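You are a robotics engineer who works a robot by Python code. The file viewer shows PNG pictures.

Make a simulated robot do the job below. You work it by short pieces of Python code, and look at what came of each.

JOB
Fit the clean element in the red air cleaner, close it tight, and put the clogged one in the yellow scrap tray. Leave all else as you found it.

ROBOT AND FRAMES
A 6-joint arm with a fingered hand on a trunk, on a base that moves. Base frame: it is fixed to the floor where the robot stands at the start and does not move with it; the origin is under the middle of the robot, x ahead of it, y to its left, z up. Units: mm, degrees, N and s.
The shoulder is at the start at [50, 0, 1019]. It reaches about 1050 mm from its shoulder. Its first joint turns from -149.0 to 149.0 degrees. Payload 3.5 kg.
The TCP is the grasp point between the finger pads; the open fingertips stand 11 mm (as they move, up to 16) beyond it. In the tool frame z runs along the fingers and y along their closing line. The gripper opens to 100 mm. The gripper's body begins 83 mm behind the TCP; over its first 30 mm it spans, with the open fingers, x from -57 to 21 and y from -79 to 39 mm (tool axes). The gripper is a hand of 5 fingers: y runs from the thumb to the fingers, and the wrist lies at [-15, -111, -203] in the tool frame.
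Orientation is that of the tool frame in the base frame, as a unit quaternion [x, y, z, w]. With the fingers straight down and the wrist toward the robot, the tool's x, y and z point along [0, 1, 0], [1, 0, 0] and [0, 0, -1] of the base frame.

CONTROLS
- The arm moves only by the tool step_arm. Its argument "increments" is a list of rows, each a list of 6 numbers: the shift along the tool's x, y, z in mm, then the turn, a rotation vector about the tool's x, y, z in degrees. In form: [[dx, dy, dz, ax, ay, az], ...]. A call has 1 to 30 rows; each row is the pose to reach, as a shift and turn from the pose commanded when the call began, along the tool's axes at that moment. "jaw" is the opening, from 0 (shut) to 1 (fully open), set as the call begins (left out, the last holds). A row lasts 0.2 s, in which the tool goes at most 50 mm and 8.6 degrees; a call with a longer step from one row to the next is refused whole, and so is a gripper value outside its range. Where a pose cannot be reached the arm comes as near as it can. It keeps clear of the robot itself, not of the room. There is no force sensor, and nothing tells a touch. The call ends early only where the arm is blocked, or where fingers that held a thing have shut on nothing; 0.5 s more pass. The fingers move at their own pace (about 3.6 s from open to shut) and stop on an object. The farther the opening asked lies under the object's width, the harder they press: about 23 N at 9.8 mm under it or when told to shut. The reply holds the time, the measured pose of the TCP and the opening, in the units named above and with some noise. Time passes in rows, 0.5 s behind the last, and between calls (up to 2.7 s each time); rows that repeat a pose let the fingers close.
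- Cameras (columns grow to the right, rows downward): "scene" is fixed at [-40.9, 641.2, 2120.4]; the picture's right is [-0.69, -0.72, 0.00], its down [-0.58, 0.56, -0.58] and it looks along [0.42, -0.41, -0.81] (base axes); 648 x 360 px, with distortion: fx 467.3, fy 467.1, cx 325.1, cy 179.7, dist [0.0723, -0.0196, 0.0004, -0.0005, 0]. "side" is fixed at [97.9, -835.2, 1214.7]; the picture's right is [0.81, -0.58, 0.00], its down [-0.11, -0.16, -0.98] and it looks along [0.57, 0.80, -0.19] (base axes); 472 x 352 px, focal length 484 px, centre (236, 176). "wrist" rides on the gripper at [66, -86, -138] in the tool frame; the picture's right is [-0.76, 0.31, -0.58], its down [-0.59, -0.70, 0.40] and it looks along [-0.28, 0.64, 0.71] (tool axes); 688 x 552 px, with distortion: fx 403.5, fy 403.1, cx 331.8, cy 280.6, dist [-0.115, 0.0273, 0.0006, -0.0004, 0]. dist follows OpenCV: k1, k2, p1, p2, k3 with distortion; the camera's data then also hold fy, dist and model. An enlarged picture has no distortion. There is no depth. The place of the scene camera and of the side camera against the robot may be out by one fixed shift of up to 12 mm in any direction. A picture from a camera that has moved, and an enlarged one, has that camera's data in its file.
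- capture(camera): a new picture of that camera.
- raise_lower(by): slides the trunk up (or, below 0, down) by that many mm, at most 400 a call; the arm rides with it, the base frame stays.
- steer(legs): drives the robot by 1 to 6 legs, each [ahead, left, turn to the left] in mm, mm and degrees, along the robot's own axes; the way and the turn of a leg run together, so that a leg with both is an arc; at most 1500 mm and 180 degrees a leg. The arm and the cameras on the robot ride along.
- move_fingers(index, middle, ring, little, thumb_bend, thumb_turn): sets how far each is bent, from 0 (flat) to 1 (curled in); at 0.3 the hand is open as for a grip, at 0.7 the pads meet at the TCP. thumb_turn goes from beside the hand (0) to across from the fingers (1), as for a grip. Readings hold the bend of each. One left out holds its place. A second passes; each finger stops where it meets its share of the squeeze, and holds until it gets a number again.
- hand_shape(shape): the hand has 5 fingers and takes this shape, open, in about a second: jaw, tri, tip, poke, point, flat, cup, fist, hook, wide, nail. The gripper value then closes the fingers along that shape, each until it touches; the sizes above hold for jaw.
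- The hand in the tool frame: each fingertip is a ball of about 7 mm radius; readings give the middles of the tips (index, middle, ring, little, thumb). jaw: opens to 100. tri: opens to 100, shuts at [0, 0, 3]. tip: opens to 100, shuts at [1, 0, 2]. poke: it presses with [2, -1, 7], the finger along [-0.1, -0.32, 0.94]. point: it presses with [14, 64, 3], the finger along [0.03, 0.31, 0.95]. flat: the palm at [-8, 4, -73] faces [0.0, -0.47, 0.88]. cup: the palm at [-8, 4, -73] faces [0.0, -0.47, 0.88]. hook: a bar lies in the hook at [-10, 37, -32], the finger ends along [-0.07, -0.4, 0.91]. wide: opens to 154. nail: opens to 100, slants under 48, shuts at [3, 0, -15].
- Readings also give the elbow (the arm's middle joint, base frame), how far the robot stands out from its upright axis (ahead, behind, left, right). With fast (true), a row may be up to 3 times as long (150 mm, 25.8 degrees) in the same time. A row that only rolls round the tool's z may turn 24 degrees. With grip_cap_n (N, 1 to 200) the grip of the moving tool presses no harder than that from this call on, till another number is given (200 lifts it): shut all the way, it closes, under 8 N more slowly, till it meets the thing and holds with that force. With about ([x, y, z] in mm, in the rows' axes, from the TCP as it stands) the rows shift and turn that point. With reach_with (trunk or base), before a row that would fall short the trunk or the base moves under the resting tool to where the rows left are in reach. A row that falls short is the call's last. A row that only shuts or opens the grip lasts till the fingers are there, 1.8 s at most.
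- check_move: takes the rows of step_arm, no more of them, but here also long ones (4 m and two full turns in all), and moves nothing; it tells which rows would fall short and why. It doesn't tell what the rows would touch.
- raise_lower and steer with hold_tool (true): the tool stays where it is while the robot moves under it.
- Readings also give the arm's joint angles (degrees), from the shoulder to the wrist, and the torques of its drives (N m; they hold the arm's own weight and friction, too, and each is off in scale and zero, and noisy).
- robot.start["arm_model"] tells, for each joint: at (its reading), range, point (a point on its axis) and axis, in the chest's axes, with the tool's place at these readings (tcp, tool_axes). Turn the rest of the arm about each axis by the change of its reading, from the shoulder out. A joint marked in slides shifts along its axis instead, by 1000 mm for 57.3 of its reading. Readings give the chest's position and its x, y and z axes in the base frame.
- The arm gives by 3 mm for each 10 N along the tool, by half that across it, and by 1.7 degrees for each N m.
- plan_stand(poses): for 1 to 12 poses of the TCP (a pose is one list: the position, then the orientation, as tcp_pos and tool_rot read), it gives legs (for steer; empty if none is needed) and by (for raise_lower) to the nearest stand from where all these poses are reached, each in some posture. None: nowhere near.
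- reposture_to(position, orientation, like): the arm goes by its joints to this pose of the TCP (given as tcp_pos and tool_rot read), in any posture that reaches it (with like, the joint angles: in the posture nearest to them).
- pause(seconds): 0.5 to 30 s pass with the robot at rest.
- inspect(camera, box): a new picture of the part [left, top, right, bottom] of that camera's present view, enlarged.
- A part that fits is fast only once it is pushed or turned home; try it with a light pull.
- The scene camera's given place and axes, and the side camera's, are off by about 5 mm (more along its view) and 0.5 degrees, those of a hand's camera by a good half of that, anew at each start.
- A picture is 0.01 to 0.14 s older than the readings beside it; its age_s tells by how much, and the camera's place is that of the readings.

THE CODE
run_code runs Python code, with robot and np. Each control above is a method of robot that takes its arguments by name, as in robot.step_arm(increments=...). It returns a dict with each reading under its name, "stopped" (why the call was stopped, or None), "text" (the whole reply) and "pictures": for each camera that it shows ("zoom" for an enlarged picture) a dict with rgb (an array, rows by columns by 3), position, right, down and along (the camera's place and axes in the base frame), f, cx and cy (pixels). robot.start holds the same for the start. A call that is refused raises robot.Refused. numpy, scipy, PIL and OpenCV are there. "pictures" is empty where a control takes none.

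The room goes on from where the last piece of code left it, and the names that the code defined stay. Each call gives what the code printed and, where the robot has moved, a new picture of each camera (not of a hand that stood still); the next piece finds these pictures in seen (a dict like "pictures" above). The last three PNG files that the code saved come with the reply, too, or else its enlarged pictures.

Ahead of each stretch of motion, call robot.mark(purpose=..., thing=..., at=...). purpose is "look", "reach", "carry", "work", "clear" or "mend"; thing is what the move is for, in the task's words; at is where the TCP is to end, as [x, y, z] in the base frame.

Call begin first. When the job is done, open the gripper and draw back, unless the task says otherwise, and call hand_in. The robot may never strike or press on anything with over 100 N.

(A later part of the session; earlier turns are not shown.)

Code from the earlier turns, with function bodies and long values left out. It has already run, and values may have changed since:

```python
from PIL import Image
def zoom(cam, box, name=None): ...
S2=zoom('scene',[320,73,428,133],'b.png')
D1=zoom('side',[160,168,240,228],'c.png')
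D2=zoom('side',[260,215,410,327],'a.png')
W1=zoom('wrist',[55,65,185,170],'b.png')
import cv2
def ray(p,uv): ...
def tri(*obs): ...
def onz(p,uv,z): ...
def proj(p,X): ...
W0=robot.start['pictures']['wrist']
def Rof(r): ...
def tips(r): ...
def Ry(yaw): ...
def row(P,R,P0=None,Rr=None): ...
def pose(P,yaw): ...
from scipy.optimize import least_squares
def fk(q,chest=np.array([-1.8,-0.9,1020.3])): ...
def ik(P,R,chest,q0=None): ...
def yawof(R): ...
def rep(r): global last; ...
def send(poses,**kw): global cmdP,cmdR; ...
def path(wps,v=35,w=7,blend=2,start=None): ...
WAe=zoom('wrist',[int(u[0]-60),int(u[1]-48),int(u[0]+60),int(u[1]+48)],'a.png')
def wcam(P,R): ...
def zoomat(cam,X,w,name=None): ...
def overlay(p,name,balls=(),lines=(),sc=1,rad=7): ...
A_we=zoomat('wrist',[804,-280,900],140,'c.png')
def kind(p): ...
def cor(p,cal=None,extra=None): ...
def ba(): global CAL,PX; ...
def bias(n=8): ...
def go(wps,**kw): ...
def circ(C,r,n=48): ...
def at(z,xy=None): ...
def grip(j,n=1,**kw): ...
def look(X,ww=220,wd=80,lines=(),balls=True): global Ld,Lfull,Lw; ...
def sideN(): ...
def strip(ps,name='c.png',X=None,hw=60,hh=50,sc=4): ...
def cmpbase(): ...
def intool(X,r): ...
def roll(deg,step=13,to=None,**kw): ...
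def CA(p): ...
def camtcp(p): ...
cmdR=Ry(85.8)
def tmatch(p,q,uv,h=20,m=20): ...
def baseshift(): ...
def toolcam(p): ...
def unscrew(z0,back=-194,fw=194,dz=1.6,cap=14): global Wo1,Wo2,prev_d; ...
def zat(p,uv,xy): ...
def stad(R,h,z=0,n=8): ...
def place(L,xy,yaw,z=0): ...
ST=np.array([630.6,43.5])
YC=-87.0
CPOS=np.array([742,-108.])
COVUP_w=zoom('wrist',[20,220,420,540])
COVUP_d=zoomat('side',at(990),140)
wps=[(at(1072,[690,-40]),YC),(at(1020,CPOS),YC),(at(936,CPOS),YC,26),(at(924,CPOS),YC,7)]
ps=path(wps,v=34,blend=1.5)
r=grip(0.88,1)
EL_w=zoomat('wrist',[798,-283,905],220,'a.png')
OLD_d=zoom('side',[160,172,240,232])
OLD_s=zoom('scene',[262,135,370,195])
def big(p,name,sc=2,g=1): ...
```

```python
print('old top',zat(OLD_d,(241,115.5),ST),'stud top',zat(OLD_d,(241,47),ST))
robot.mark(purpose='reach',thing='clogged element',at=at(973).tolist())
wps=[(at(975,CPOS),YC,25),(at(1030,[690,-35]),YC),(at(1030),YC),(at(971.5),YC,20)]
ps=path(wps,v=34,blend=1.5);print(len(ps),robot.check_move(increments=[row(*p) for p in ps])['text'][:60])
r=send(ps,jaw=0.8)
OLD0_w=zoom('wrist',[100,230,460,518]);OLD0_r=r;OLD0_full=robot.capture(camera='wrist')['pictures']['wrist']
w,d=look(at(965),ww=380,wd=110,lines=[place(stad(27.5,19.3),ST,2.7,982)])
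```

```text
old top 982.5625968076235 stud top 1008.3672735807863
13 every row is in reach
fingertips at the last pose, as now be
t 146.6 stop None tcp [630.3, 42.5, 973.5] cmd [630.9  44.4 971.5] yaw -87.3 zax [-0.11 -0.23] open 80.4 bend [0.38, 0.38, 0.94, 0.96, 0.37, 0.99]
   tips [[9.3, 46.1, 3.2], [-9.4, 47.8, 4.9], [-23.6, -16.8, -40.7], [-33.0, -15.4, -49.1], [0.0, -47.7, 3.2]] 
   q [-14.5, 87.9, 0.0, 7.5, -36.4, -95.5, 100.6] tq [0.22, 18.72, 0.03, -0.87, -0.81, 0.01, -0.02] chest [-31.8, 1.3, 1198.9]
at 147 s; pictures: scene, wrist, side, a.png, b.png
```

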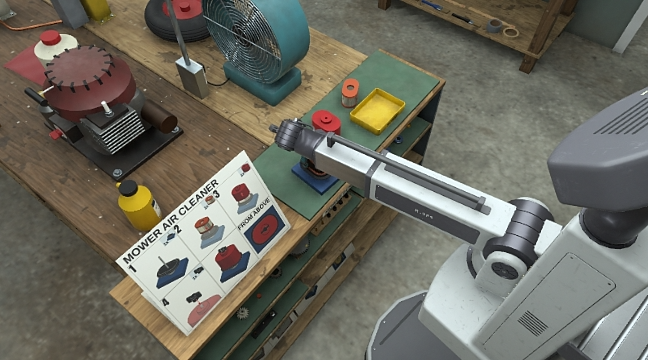

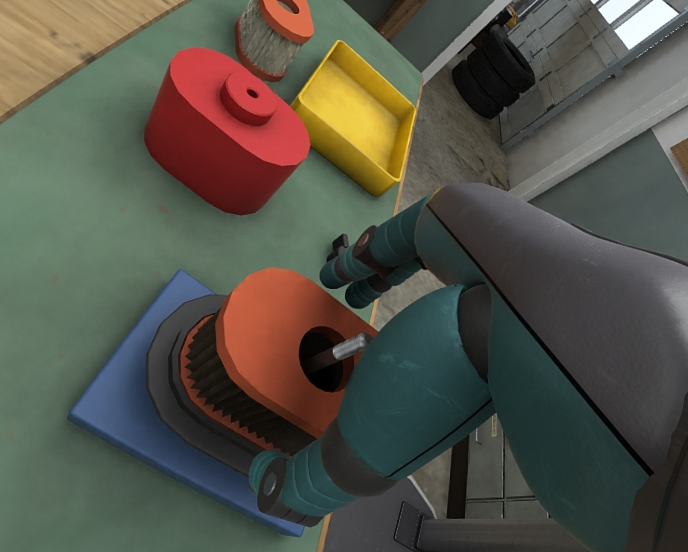

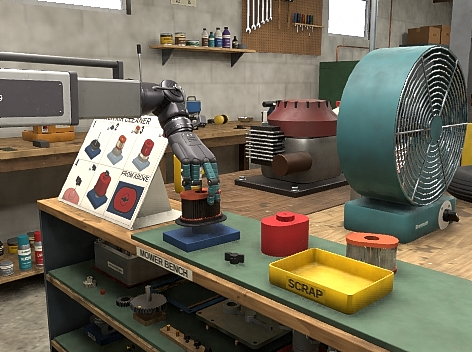

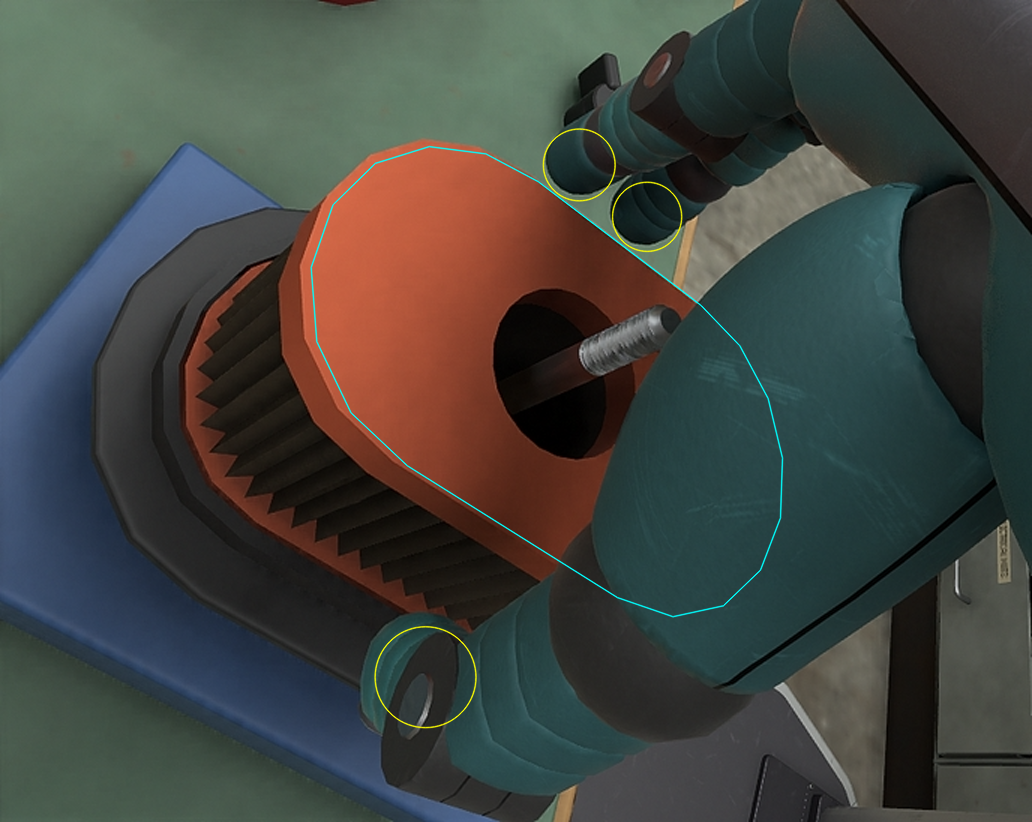

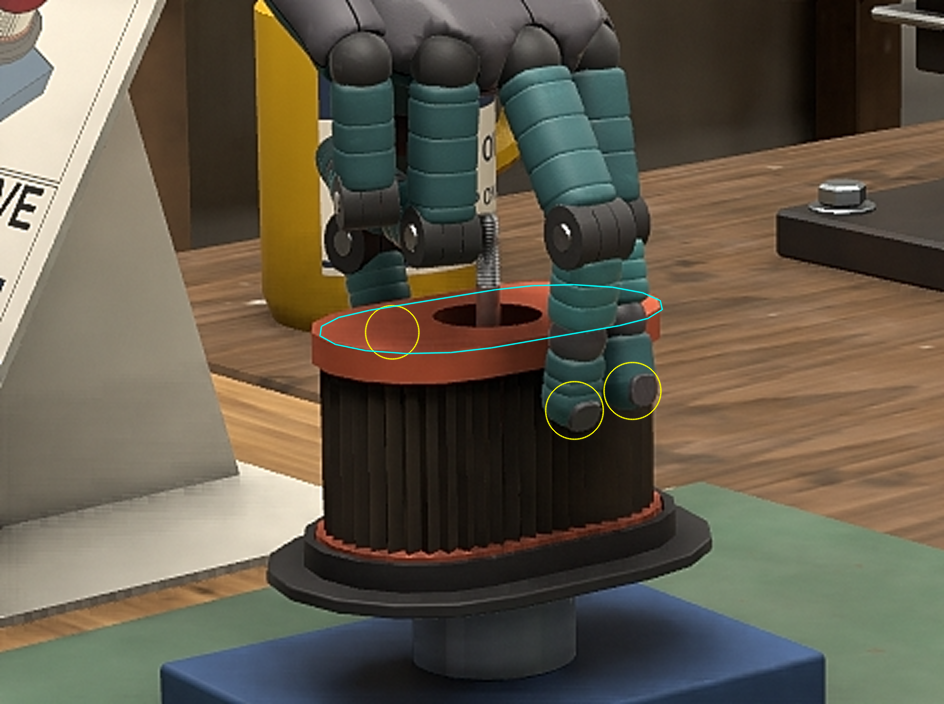

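```python
TC=[tri((cor(S2),(181,240)),(cor(D2),(166,104)),(cor(W0),(18,106))),tri((cor(S2),(343,90)),(cor(D2),(420,181)),(cor(W0),(155,190))),tri((cor(S2),(511,179)),(cor(D2),(283,251)),(cor(W0),(92,273))),tri((cor(S2),(353,340)),(cor(D2),(29,155)))]
print(TC);TRAY=np.mean([t[0] for t in TC],0);print(TRAY)
r=grip(0,1,grip_cap_n=11)
OLD1_w=zoom('wrist',[100,230,460,518])
robot.mark(purpose='carry',thing='clogged element',at=[float(TRAY[0]),float(TRAY[1]),928])
r=go([(at(982),YC,7),(at(1072),YC)],v=24,blend=1.5)
OLD2_w=zoom('wrist',[100,230,460,518]);OLDUP_w=zoom('wrist',[20,220,420,540]);OLDUP_d=zoomat('side',at(990),140)
big(OLDUP_w,'a.png',1.5);big(OLDUP_d,'b.png',2)
```

```text
[(array([ 723.87, -207.45,  906.08]), [1.8, 1.8, 1.0]), (array([ 744.68, -371.64,  904.97]), [0.1, 0.1, 0.1]), (array([ 620.27, -386.34,  905.05]), [2.0, 1.3, 3.0]), (array([ 602.23, -223.05,  905.86]), [0.1, 0.1])]
[ 672.76 -297.12  905.49]
t 148.7 stop None tcp [630.2, 42.3, 973.7] cmd [630.9  44.4 971.5] yaw -87.3 zax [-0.11 -0.12] open 49.5 bend [0.51, 0.51, 0.97, 1.0, 0.49, 1.0]
   tips [[8.0, 31.0, 4.3], [-9.1, 31.2, 3.7], [-22.3, -19.0, -47.1], [-31.0, -17.1, -56.6], [0.1, -35.6, 2.4]] 
   q [-14.5, 88.0, 0.0, 7.5, -36.3, -95.5, 100.6] tq [0.12, 17.65, 0.05, -0.19, -0.75, -0.04, -0.02] chest [-31.9, 1.2, 1198.9]
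t 150.5 stop None tcp [630.6, 43.2, 1073.5] cmd [ 630.9   44.4 1072. ] yaw -87.3 zax [-0.11 -0.23] open 49.0 bend [0.51, 0.51, 1.0, 1.0, 0.5, 1.0]
   tips [[8.0, 31.0, 4.3], [-9.1, 31.2, 3.7], [-22.5, -20.5, -53.7], [-30.6, -17.3, -62.9], [0.1, -35.6, 2.4]] 
   q [-14.5, 97.3, 0.0, 7.8, -37.3, -103.1, 94.9] tq [-0.4, 18.1, -0.03, 4.15, -0.99, 0.02, 0.05] chest [-31.8, 1.2, 1198.9]
at 151 s; pictures: scene, wrist, side, a.png, b.png
```

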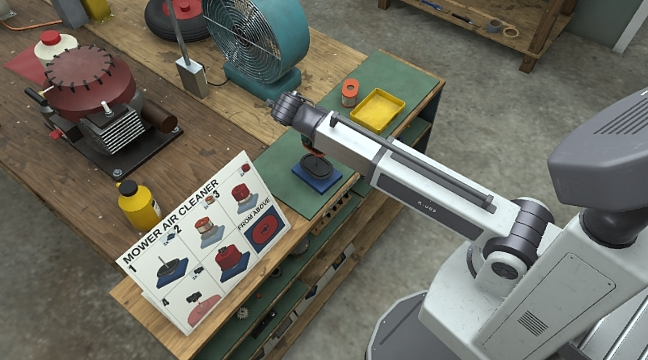

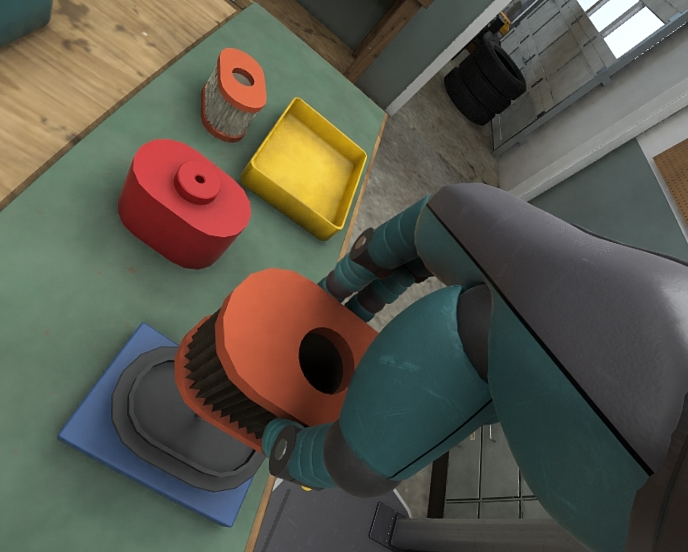

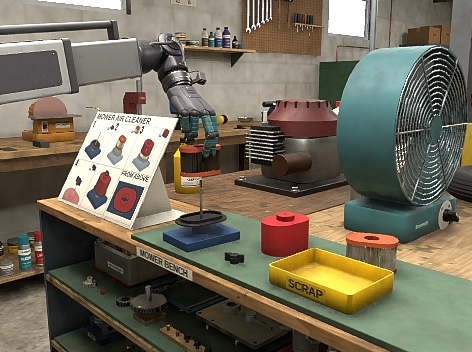

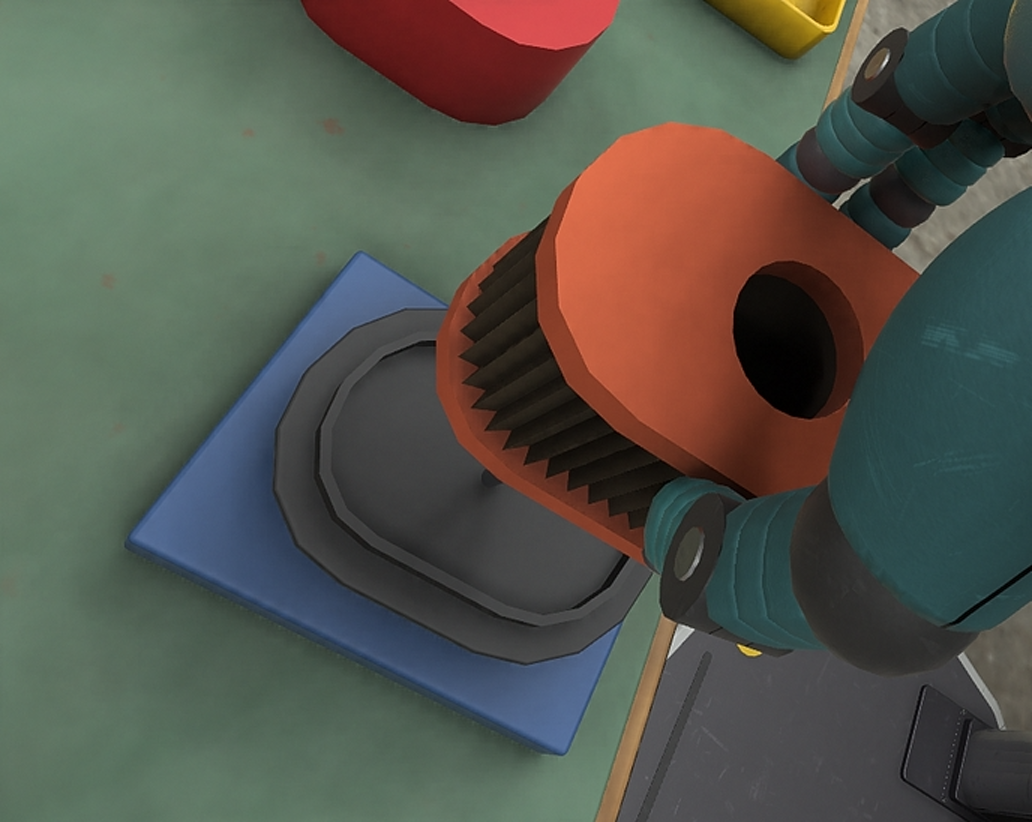

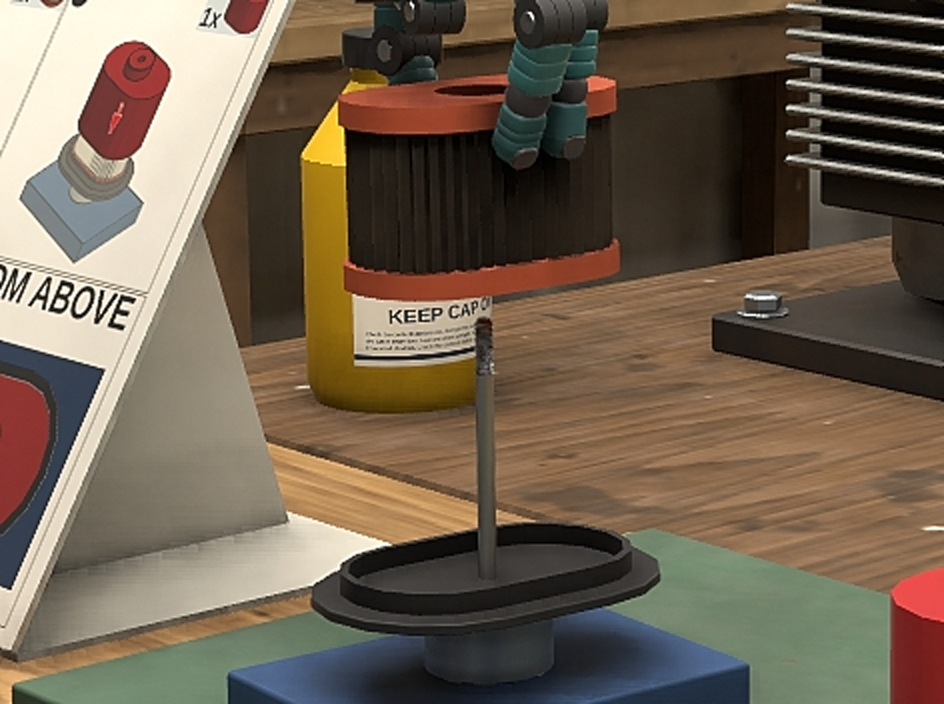

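```python
TP=np.array([666,-297.])
wps=[(at(1072,[636,0]),-78),(at(1040,[655,-190]),-15),(at(985,TP),7),(at(937,TP),7,24),(at(925.5,TP),7,7)]
ps=path(wps,v=34,w=8.3,blend=1.5);print(len(ps),robot.check_move(increments=[row(*p) for p in ps])['text'][:60])
r=send(ps)
w,d=look(at(905,TP),ww=420,wd=150,balls=False)
BASE_d=zoom('side',[160,172,240,232]);BASE_s=zoom('scene',[262,135,370,195]);big(BASE_s,'c.png',2,.7);bs=baseshift()
```

```text
18 every row is in reach
fingertips at the last pose, as now be
t 154.3 stop None tcp [663.8, -298.7, 928.5] cmd [ 666.  -297.   925.5] yaw 6.9 zax [-0.02  0.32] open 48.7 bend [0.51, 0.51, 1.0, 1.0, 0.5, 1.0]
   tips [[8.0, 31.0, 4.3], [-9.1, 31.2, 3.7], [-22.5, -20.5, -53.7], [-30.6, -17.3, -62.9], [0.1, -35.6, 2.4]] 
   q [31.5, 83.8, 0.0, 8.7, 26.9, -56.6, -47.8] tq [-0.35, 17.07, 0.06, -3.33, 0.15, 0.36, 0.02] chest [-30.6, 0.0, 1198.2]
base shift [ 1.81 -2.09  0.22] n 6 rms 0.18
at 154 s; pictures: scene, wrist, side, a.png, b.png, c.png
```

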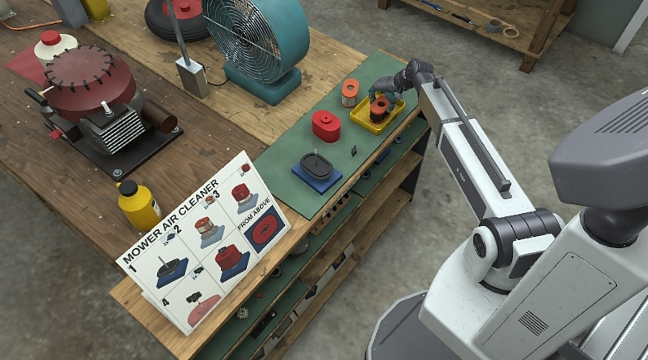

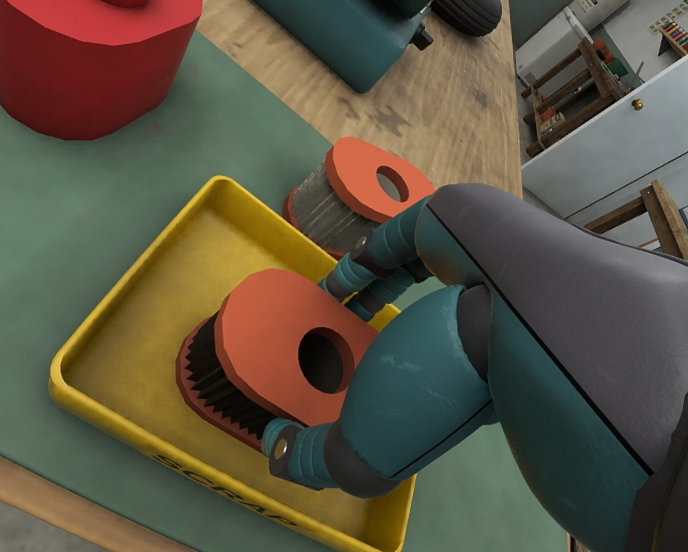

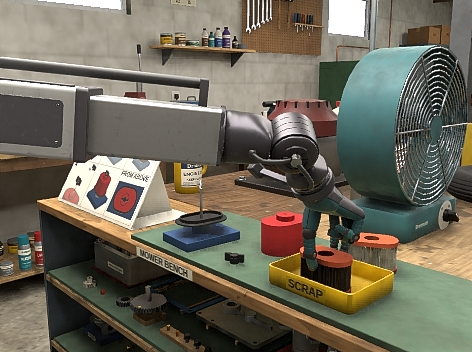

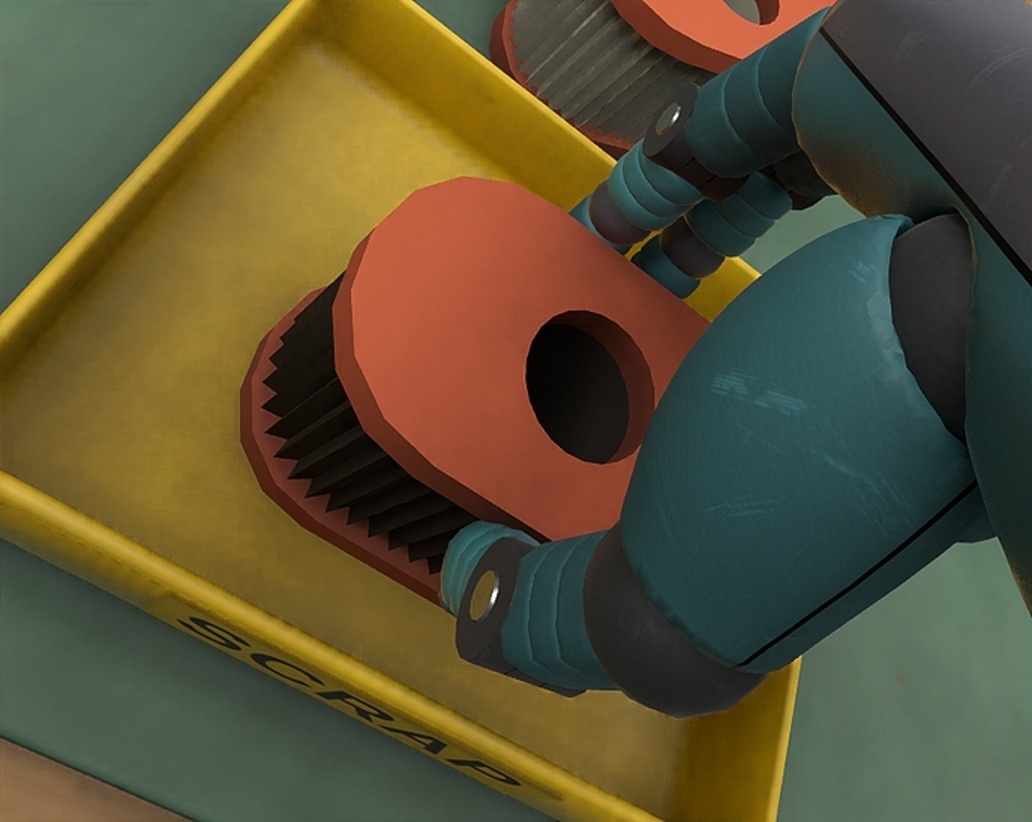

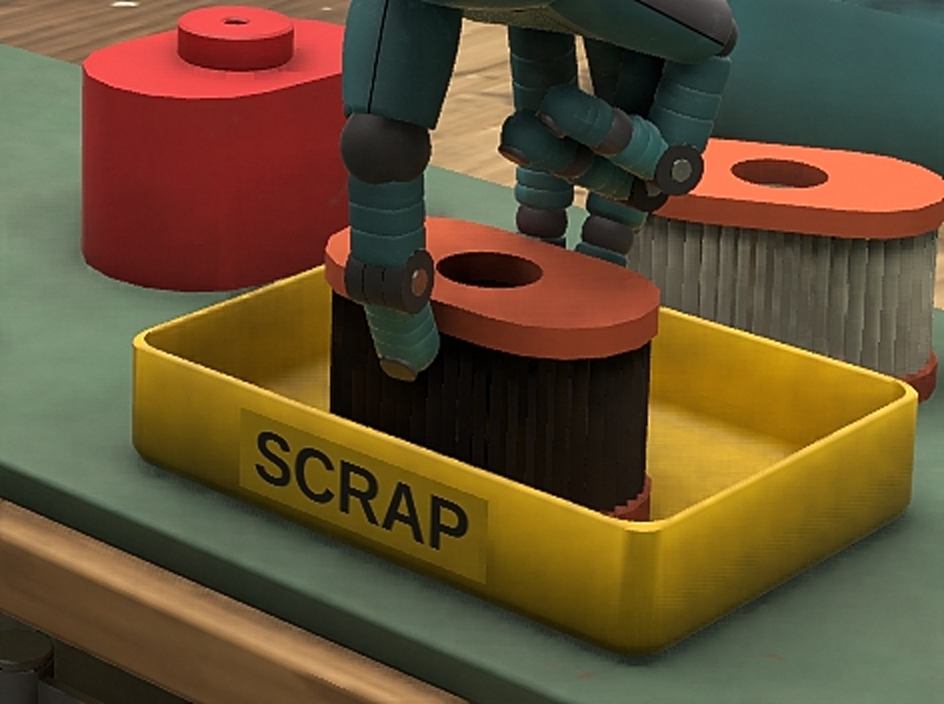

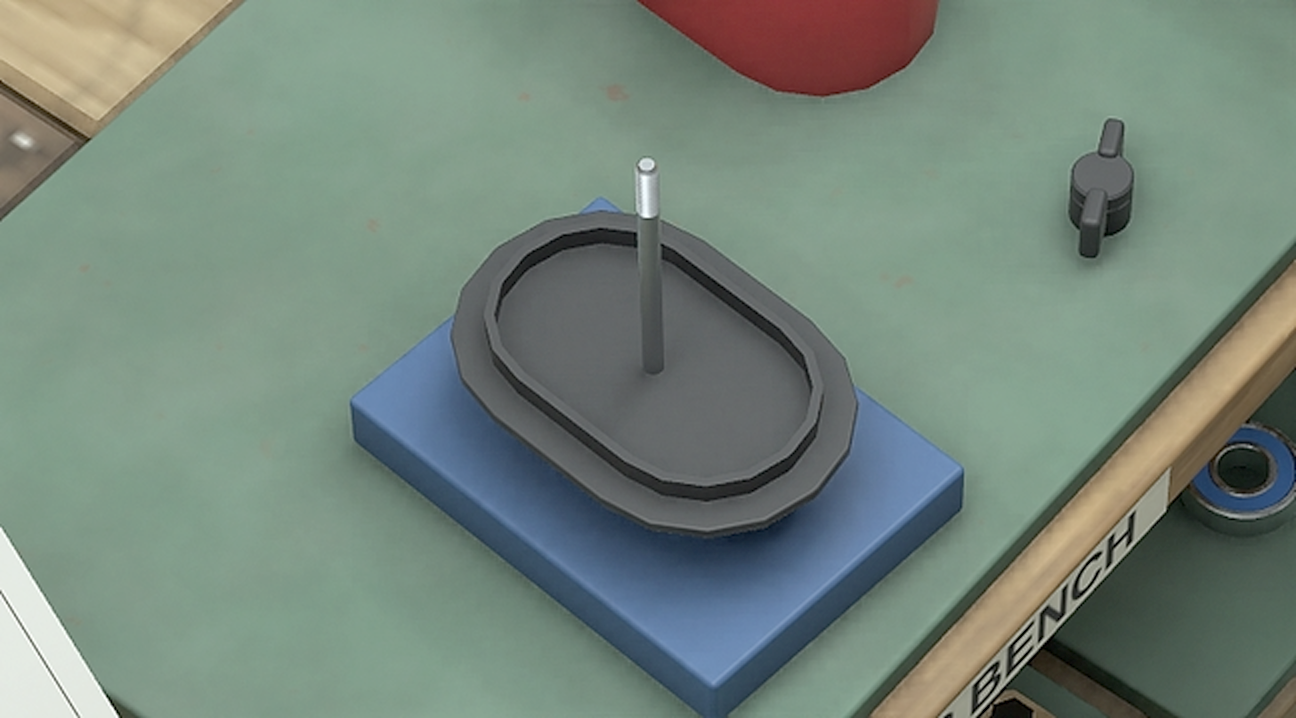

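```python
r=send([(at(924.2,TP),cmdR)])
r=grip(0.76,1)
EL2_w=zoom('wrist',[260,110,460,270])
from scipy.ndimage import map_coordinates, gaussian_filter
def edgefit(views,model,x0,prior,iters=(8,5,3,2),step=1.5,verbose=True):
    """views: list of (pic_with_camera, list of segment ids) ; model(x)-> dict id:(A,B). Fits strongest colour edges."""
    x=np.array(x0,float);ims=[np.stack([gaussian_filter((p['rgb'][...,k]/255.)**.6,1.0) for k in range(3)]) for p,_ in views]
    for rng in iters:
        M=model(x);obs=[]
        for (p,ids),im in zip(views,ims):
            for i in ids:
                A,B=M[i];n=max(2,int(np.linalg.norm(B-A)/step));ts=np.linspace(.15,.85,n)
                U=proj(p,A+ts[:,None]*(B-A));t=U[-1]-U[0];t/=np.linalg.norm(t);nn=np.array([-t[1],t[0]])
                s=np.arange(-rng,rng+.01,.25)
                for tt,u in zip(ts,U):
                    if not(5<u[0]<im.shape[2]-5 and 5<u[1]<im.shape[1]-5): continue
                    Q=u+s[:,None]*nn;v=np.stack([map_coordinates(im[k],Q[:,::-1].T,order=1,mode='nearest') for k in range(3)])
                    g=np.linalg.norm(gaussian_filter(np.gradient(v,axis=1),(0,2),mode='nearest'),axis=0)*4;j=g.argmax()
                    if g[j]>.008 and 0<j<len(s)-1: obs.append((p,i,tt,Q[j],nn))
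        grp={}
        for o in obs: grp.setdefault(id(o[0]),[]).append(o)
        def f(y):
            M=model(y);res=[]
            for g in grp.values():
                X=np.array([M[i][0]+tt*(M[i][1]-M[i][0]) for _,i,tt,_,_ in g])
                res.append(((proj(g[0][0],X)-np.array([o[3] for o in g]))*np.array([o[4] for o in g])).sum(1))
            return np.r_[np.concatenate(res),(y-x0)/np.array(prior)]
        s=least_squares(f,x,loss='cauchy',f_scale=max(.5,rng/4));x=s.x
    if verbose: print('fit',x,'n',len(obs),'med',np.median(np.abs(s.fun[:len(obs)])).round(2))
    return x
def segs(L,tag): return {(tag,i):(L[i],L[i+1]) for i in range(len(L)-1)}
def m_el(x): return segs(place(stad(x[4],x[5]),x[:2],x[3],x[2]),'t')
allt=[('t',i) for i in range(18)]
res=[]
for p in (W1,WAe,A_we,EL_w):
    uv={id(W1):(377,221),id(WAe):(359,228),id(A_we):(412,216),id(EL_w):(604/1.5,311/1.5)}[id(p)]
    c=onz(cor(p),uv,932.5)
    res.append(edgefit([(cor(p),allt)],m_el,[c[0],c[1],932.5,-54,28.3,19.3],[10,10,.001,10,2,2],iters=(12,8,5,3)))
print(tri(*[(cor(p),proj(cor(p),x[:3])[0]) for p,x in zip((W1,WAe,A_we,EL_w),res)]))
x=res[-1];overlay(cor(EL_w),'a.png',(),[place(stad(x[4],x[5]),x[:2],x[3],x[2])],1.5)
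```

```text
t 154.7 stop None tcp [664.1, -298.7, 928.2] cmd [ 666.  -297.   924.2] yaw 6.8 zax [-0.1  0.4] open 48.7 bend [0.51, 0.51, 1.0, 1.0, 0.5, 1.0]
   tips [[8.0, 31.0, 4.3], [-9.1, 31.2, 3.7], [-22.5, -20.5, -53.7], [-30.6, -17.3, -62.9], [0.1, -35.6, 2.4]] 
   q [31.4, 83.8, 0.0, 8.8, 26.8, -56.5, -47.7] tq [-0.46, 15.67, -0.04, -1.63, 0.29, 0.47, -0.06] chest [-30.9, 0.0, 1198.2]
t 157.2 stop None tcp [664.0, -298.0, 926.6] cmd [ 666.  -297.   924.2] yaw 6.8 zax [-0.02  0.32] open 76.6 bend [0.39, 0.4, 0.94, 0.96, 0.39, 0.99]
   tips [[8.8, 45.4, 3.3], [-8.6, 45.0, 5.1], [-23.9, -17.2, -40.7], [-32.2, -16.1, -48.9], [-0.1, -46.2, 2.9]] 
   q [31.3, 83.7, 0.0, 8.7, 26.8, -56.4, -47.7] tq [-0.15, 19.3, -0.08, -2.18, 0.43, 0.6, 0.0] chest [-30.6, 0.0, 1198.1]
fit [ 796.82 -283.7   932.5   -54.76   28.04   19.28] n 162 med 0.27
fit [ 796.41 -283.59  932.5   -54.72   28.04   19.33] n 162 med 0.25
fit [ 797.93 -281.6   932.5   -54.39   28.05   19.35] n 161 med 0.24
fit [ 798.44 -280.18  932.5   -54.22   27.85   19.09] n 162 med 0.23
(array([ 798.17, -283.04,  931.07]), [0.1, 0.4, 0.3, 0.2])
at 157 s; pictures: scene, wrist, side, a.png
```

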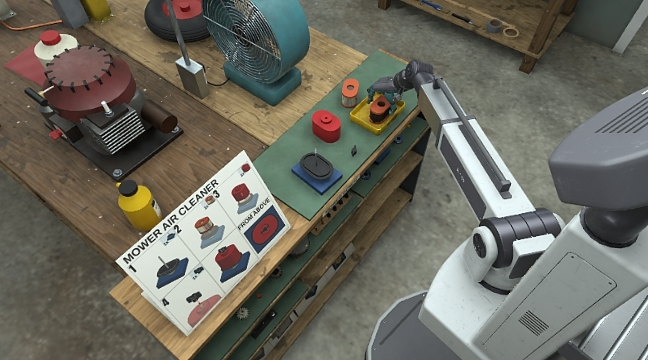

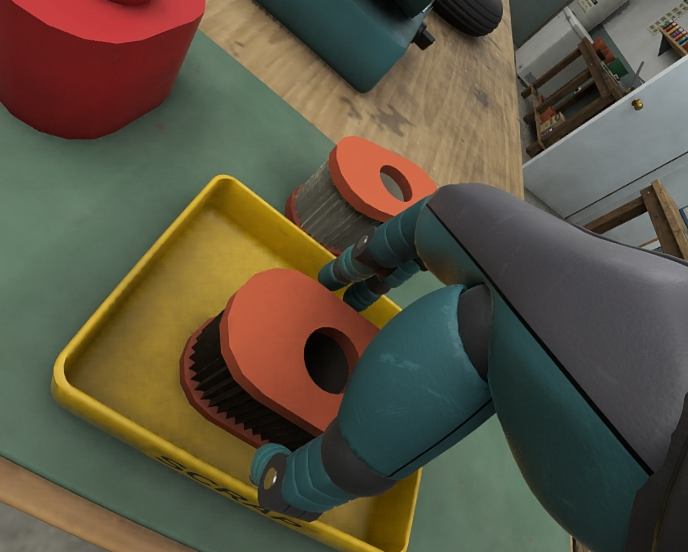

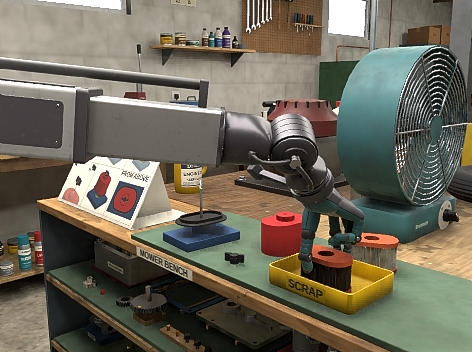

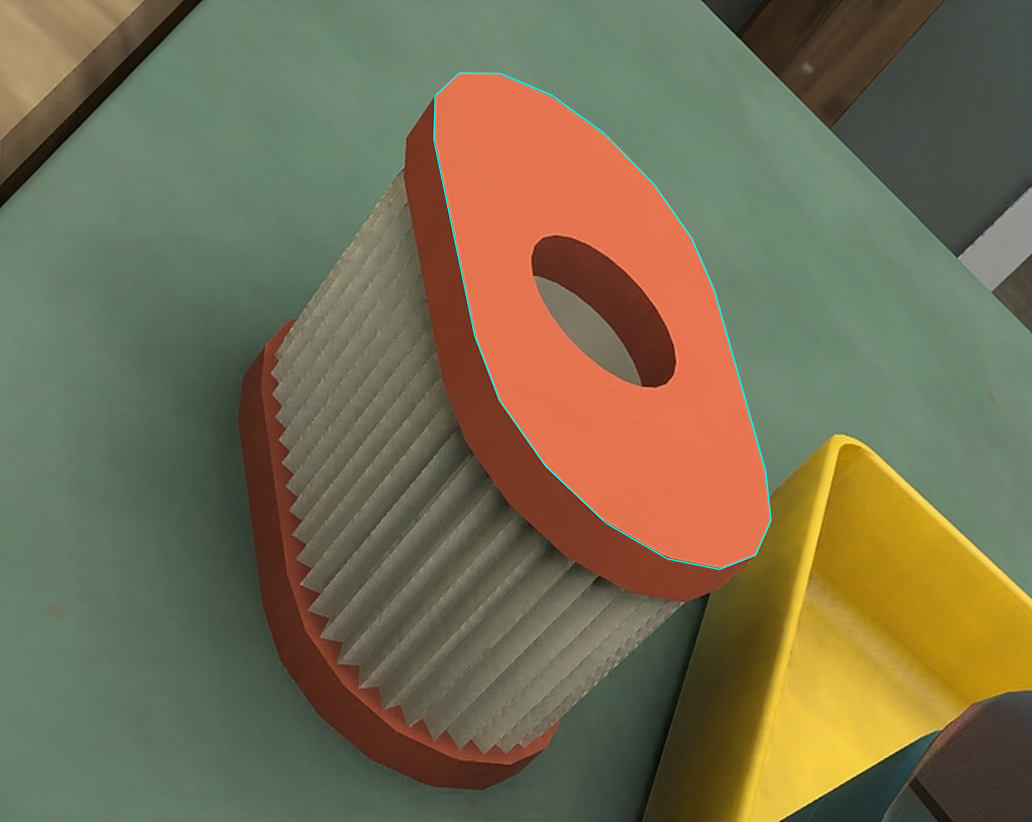

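```python
EP=np.array([799.5,-281.7]);YE=35.7
robot.mark(purpose='reach',thing='clean element',at=at(924,EP).tolist())
wps=[(at(968,TP),7,22),(at(972,[760,-286]),YE-5),(at(962,EP),YE),(at(922.5,EP),YE,16)]
ps=path(wps,v=32,w=8.3,blend=1.2);print(len(ps),robot.check_move(increments=[row(*p) for p in ps])['text'][:160]);print(np.array([p[0] for p in ps]))
r=send(ps,jaw=0.78)
NEW0_w=zoom('wrist',[100,230,460,518])
w,d=look(at(915,EP),ww=380,wd=130,balls=True)
Image.fromarray(np.hstack([OLD0_w['rgb'],NEW0_w['rgb']])).save('c.png')
```

```text
10 every row is in reach
fingertips at the last pose, as now bent (base frame): [[829.0, -250.0, 921.0], [840.0, -265.0, 920.0], [798.0, -313.0, 965.0], [804.0, -3
[[ 666.   -297.    933.33]
 [ 666.   -297.    954.56]
 [ 678.9  -295.49  967.95]
 [ 709.48 -291.91  969.85]
 [ 740.92 -288.23  971.19]
 [ 771.98 -284.7   968.73]
 [ 795.96 -282.09  959.48]
 [ 799.5  -281.7   944.58]
 [ 799.5  -281.7   929.14]
 [ 799.5  -281.7   922.5 ]]
t 159.5 stop None tcp [798.1, -283.7, 923.5] cmd [ 799.5 -281.7  922.5] yaw 35.4 zax [-0.31 -0.1 ] open 78.0 bend [0.39, 0.39, 0.94, 0.96, 0.39, 0.99]
   tips [[8.1, 45.8, 2.7], [-9.1, 45.9, 4.5], [-23.9, -17.2, -40.7], [-32.2, -16.1, -48.9], [-0.1, -47.1, 2.3]] 
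   q [27.3, 84.9, 0.0, 17.6, 34.5, -69.9, -70.5] tq [0.4, 23.2, -0.01, -2.68, 0.68, 0.39, -0.06] chest [-30.1, -0.1, 1198.1]
at 160 s; pictures: scene, wrist, side, a.png, b.png, c.png
```

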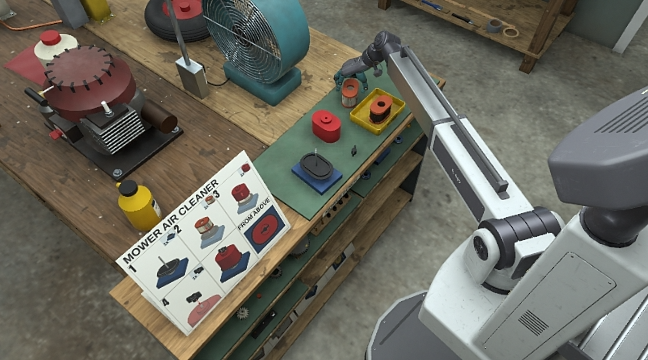

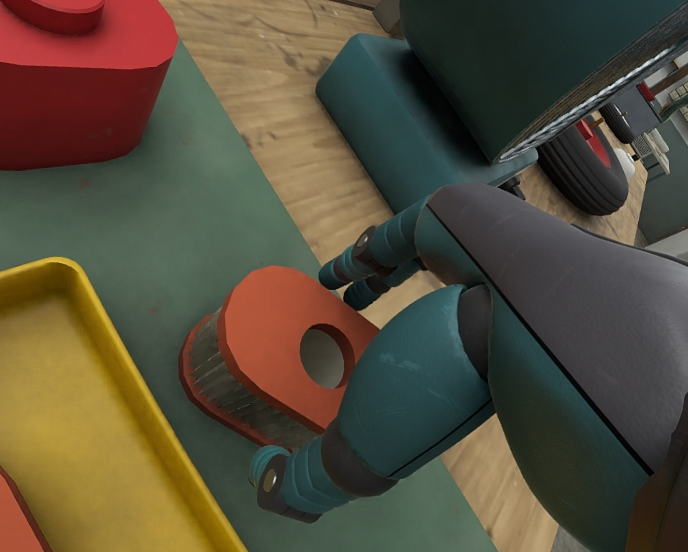

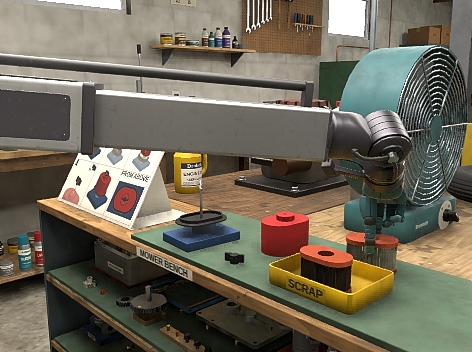

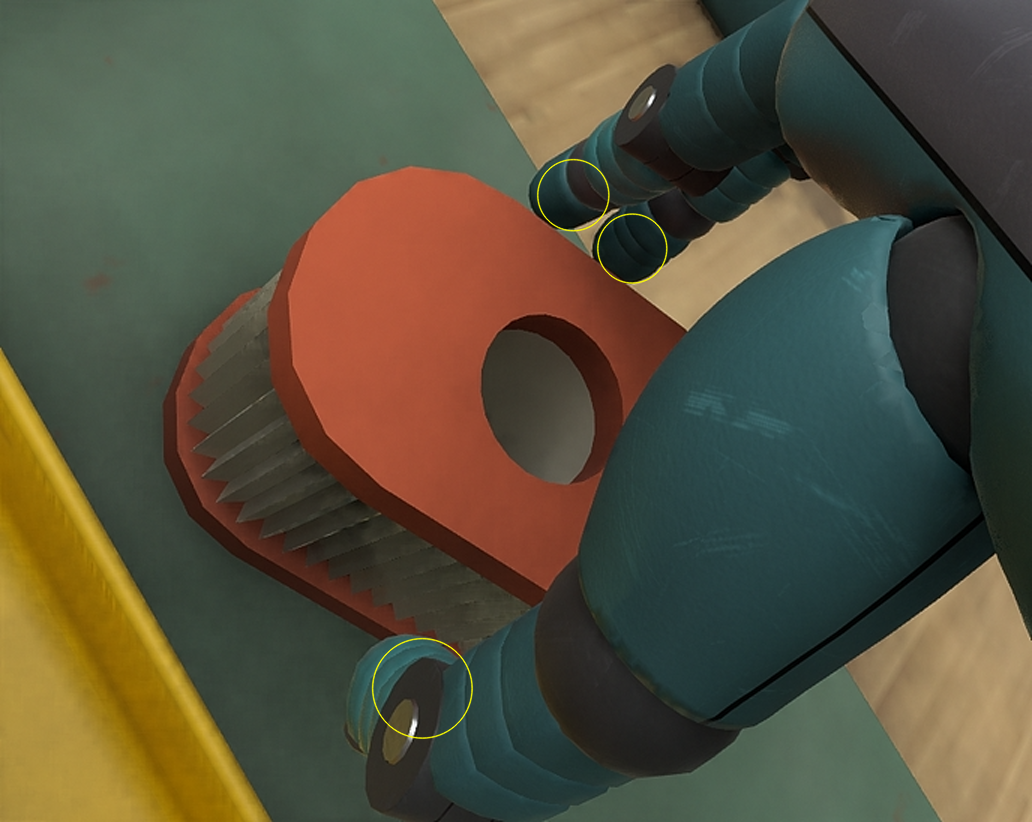

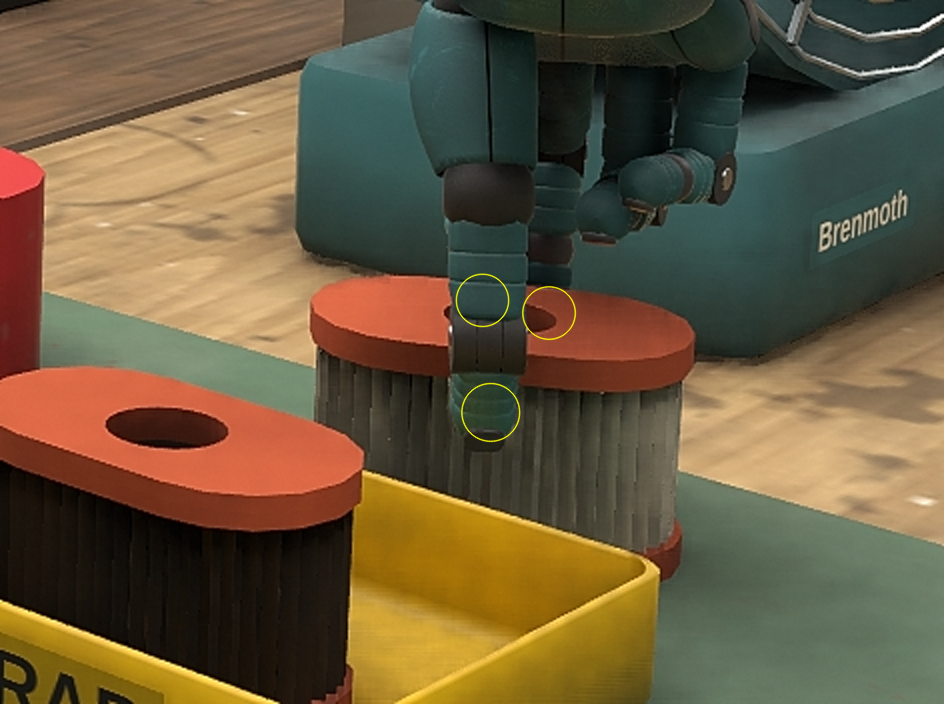

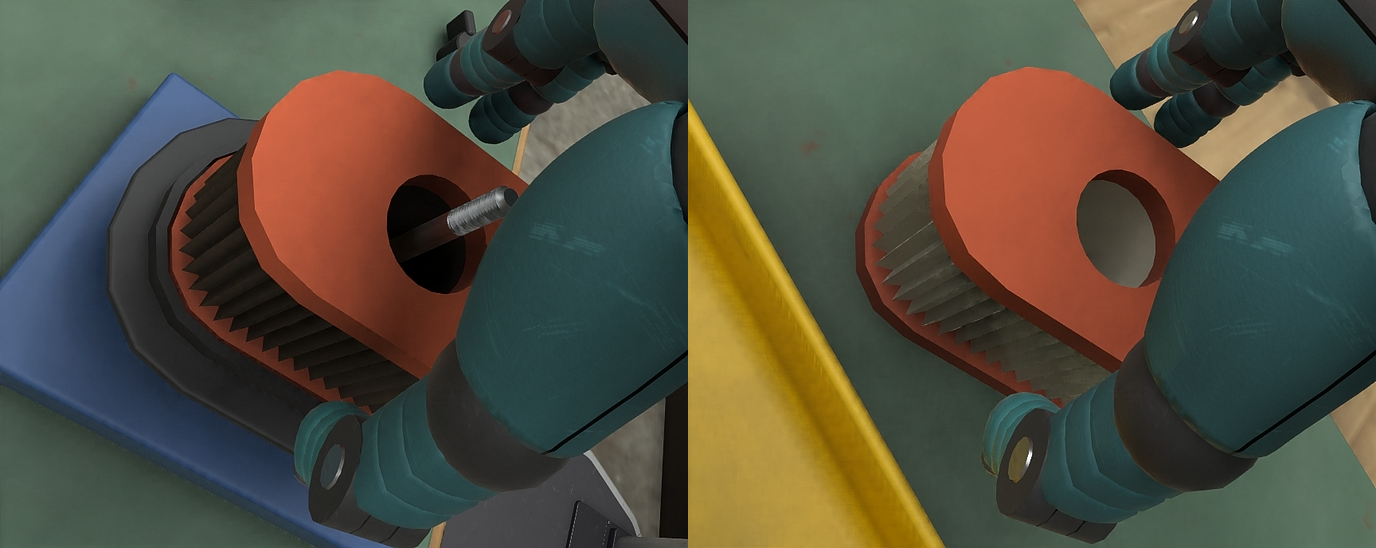

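```python
r=grip(0,1,grip_cap_n=11)
NEW1_w=zoom('wrist',[100,230,460,518])
robot.mark(purpose='carry',thing='clean element',at=at(973).tolist())
wps=[(at(935,EP),YE,10),(at(1005,EP),YE-4,26),(at(1072,[745,-170]),-15),(at(1074,[640,22]),-82),(at(1070),YC)]
ps=path(wps,v=34,w=8.3,blend=1.5);print(len(ps),robot.check_move(increments=[row(*p) for p in ps])['text'][:60])
r=send(ps)
NEW2_w=zoom('wrist',[100,230,460,518]);NEWUP_w=zoom('wrist',[20,220,420,540]);NEWUP_d=zoomat('side',at(990),140)
big(NEWUP_w,'a.png',1.5);big(NEWUP_d,'b.png',2)
```

```text
t 161.4 stop None tcp [797.8, -283.9, 923.6] cmd [ 799.5 -281.7  922.5] yaw 35.4 zax [-0.31 -0.1 ] open 56.1 bend [0.47, 0.5, 0.97, 1.0, 0.48, 1.0]
   tips [[6.8, 33.8, 3.9], [-7.1, 32.5, 4.1], [-22.8, -17.5, -46.0], [-31.2, -17.3, -55.8], [0.9, -34.5, 3.2]] 
   q [27.3, 84.9, 0.0, 17.6, 34.4, -69.9, -70.5] tq [-0.48, 23.88, 0.03, -2.15, 0.61, 0.24, 0.05] chest [-30.2, -0.1, 1198.1]
20 every row is in reach
fingertips at the last pose, as now be
t 166.4 stop None tcp [630.0, 41.5, 1072.7] cmd [ 630.9   44.4 1070. ] yaw -87.5 zax [-0.34 -0.24] open 55.0 bend [0.47, 0.5, 1.0, 1.0, 0.49, 1.0]
   tips [[6.8, 33.8, 3.9], [-7.1, 32.5, 4.1], [-22.3, -20.5, -55.2], [-31.1, -16.9, -63.1], [-0.3, -34.1, 3.3]] 
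   q [-14.4, 97.2, 0.0, 7.8, -37.3, -103.0, 94.9] tq [0.28, 18.27, 0.01, 3.46, -0.87, 0.11, -0.02] chest [-30.8, 1.1, 1197.8]
at 166 s; pictures: scene, wrist, side, a.png, b.png
```

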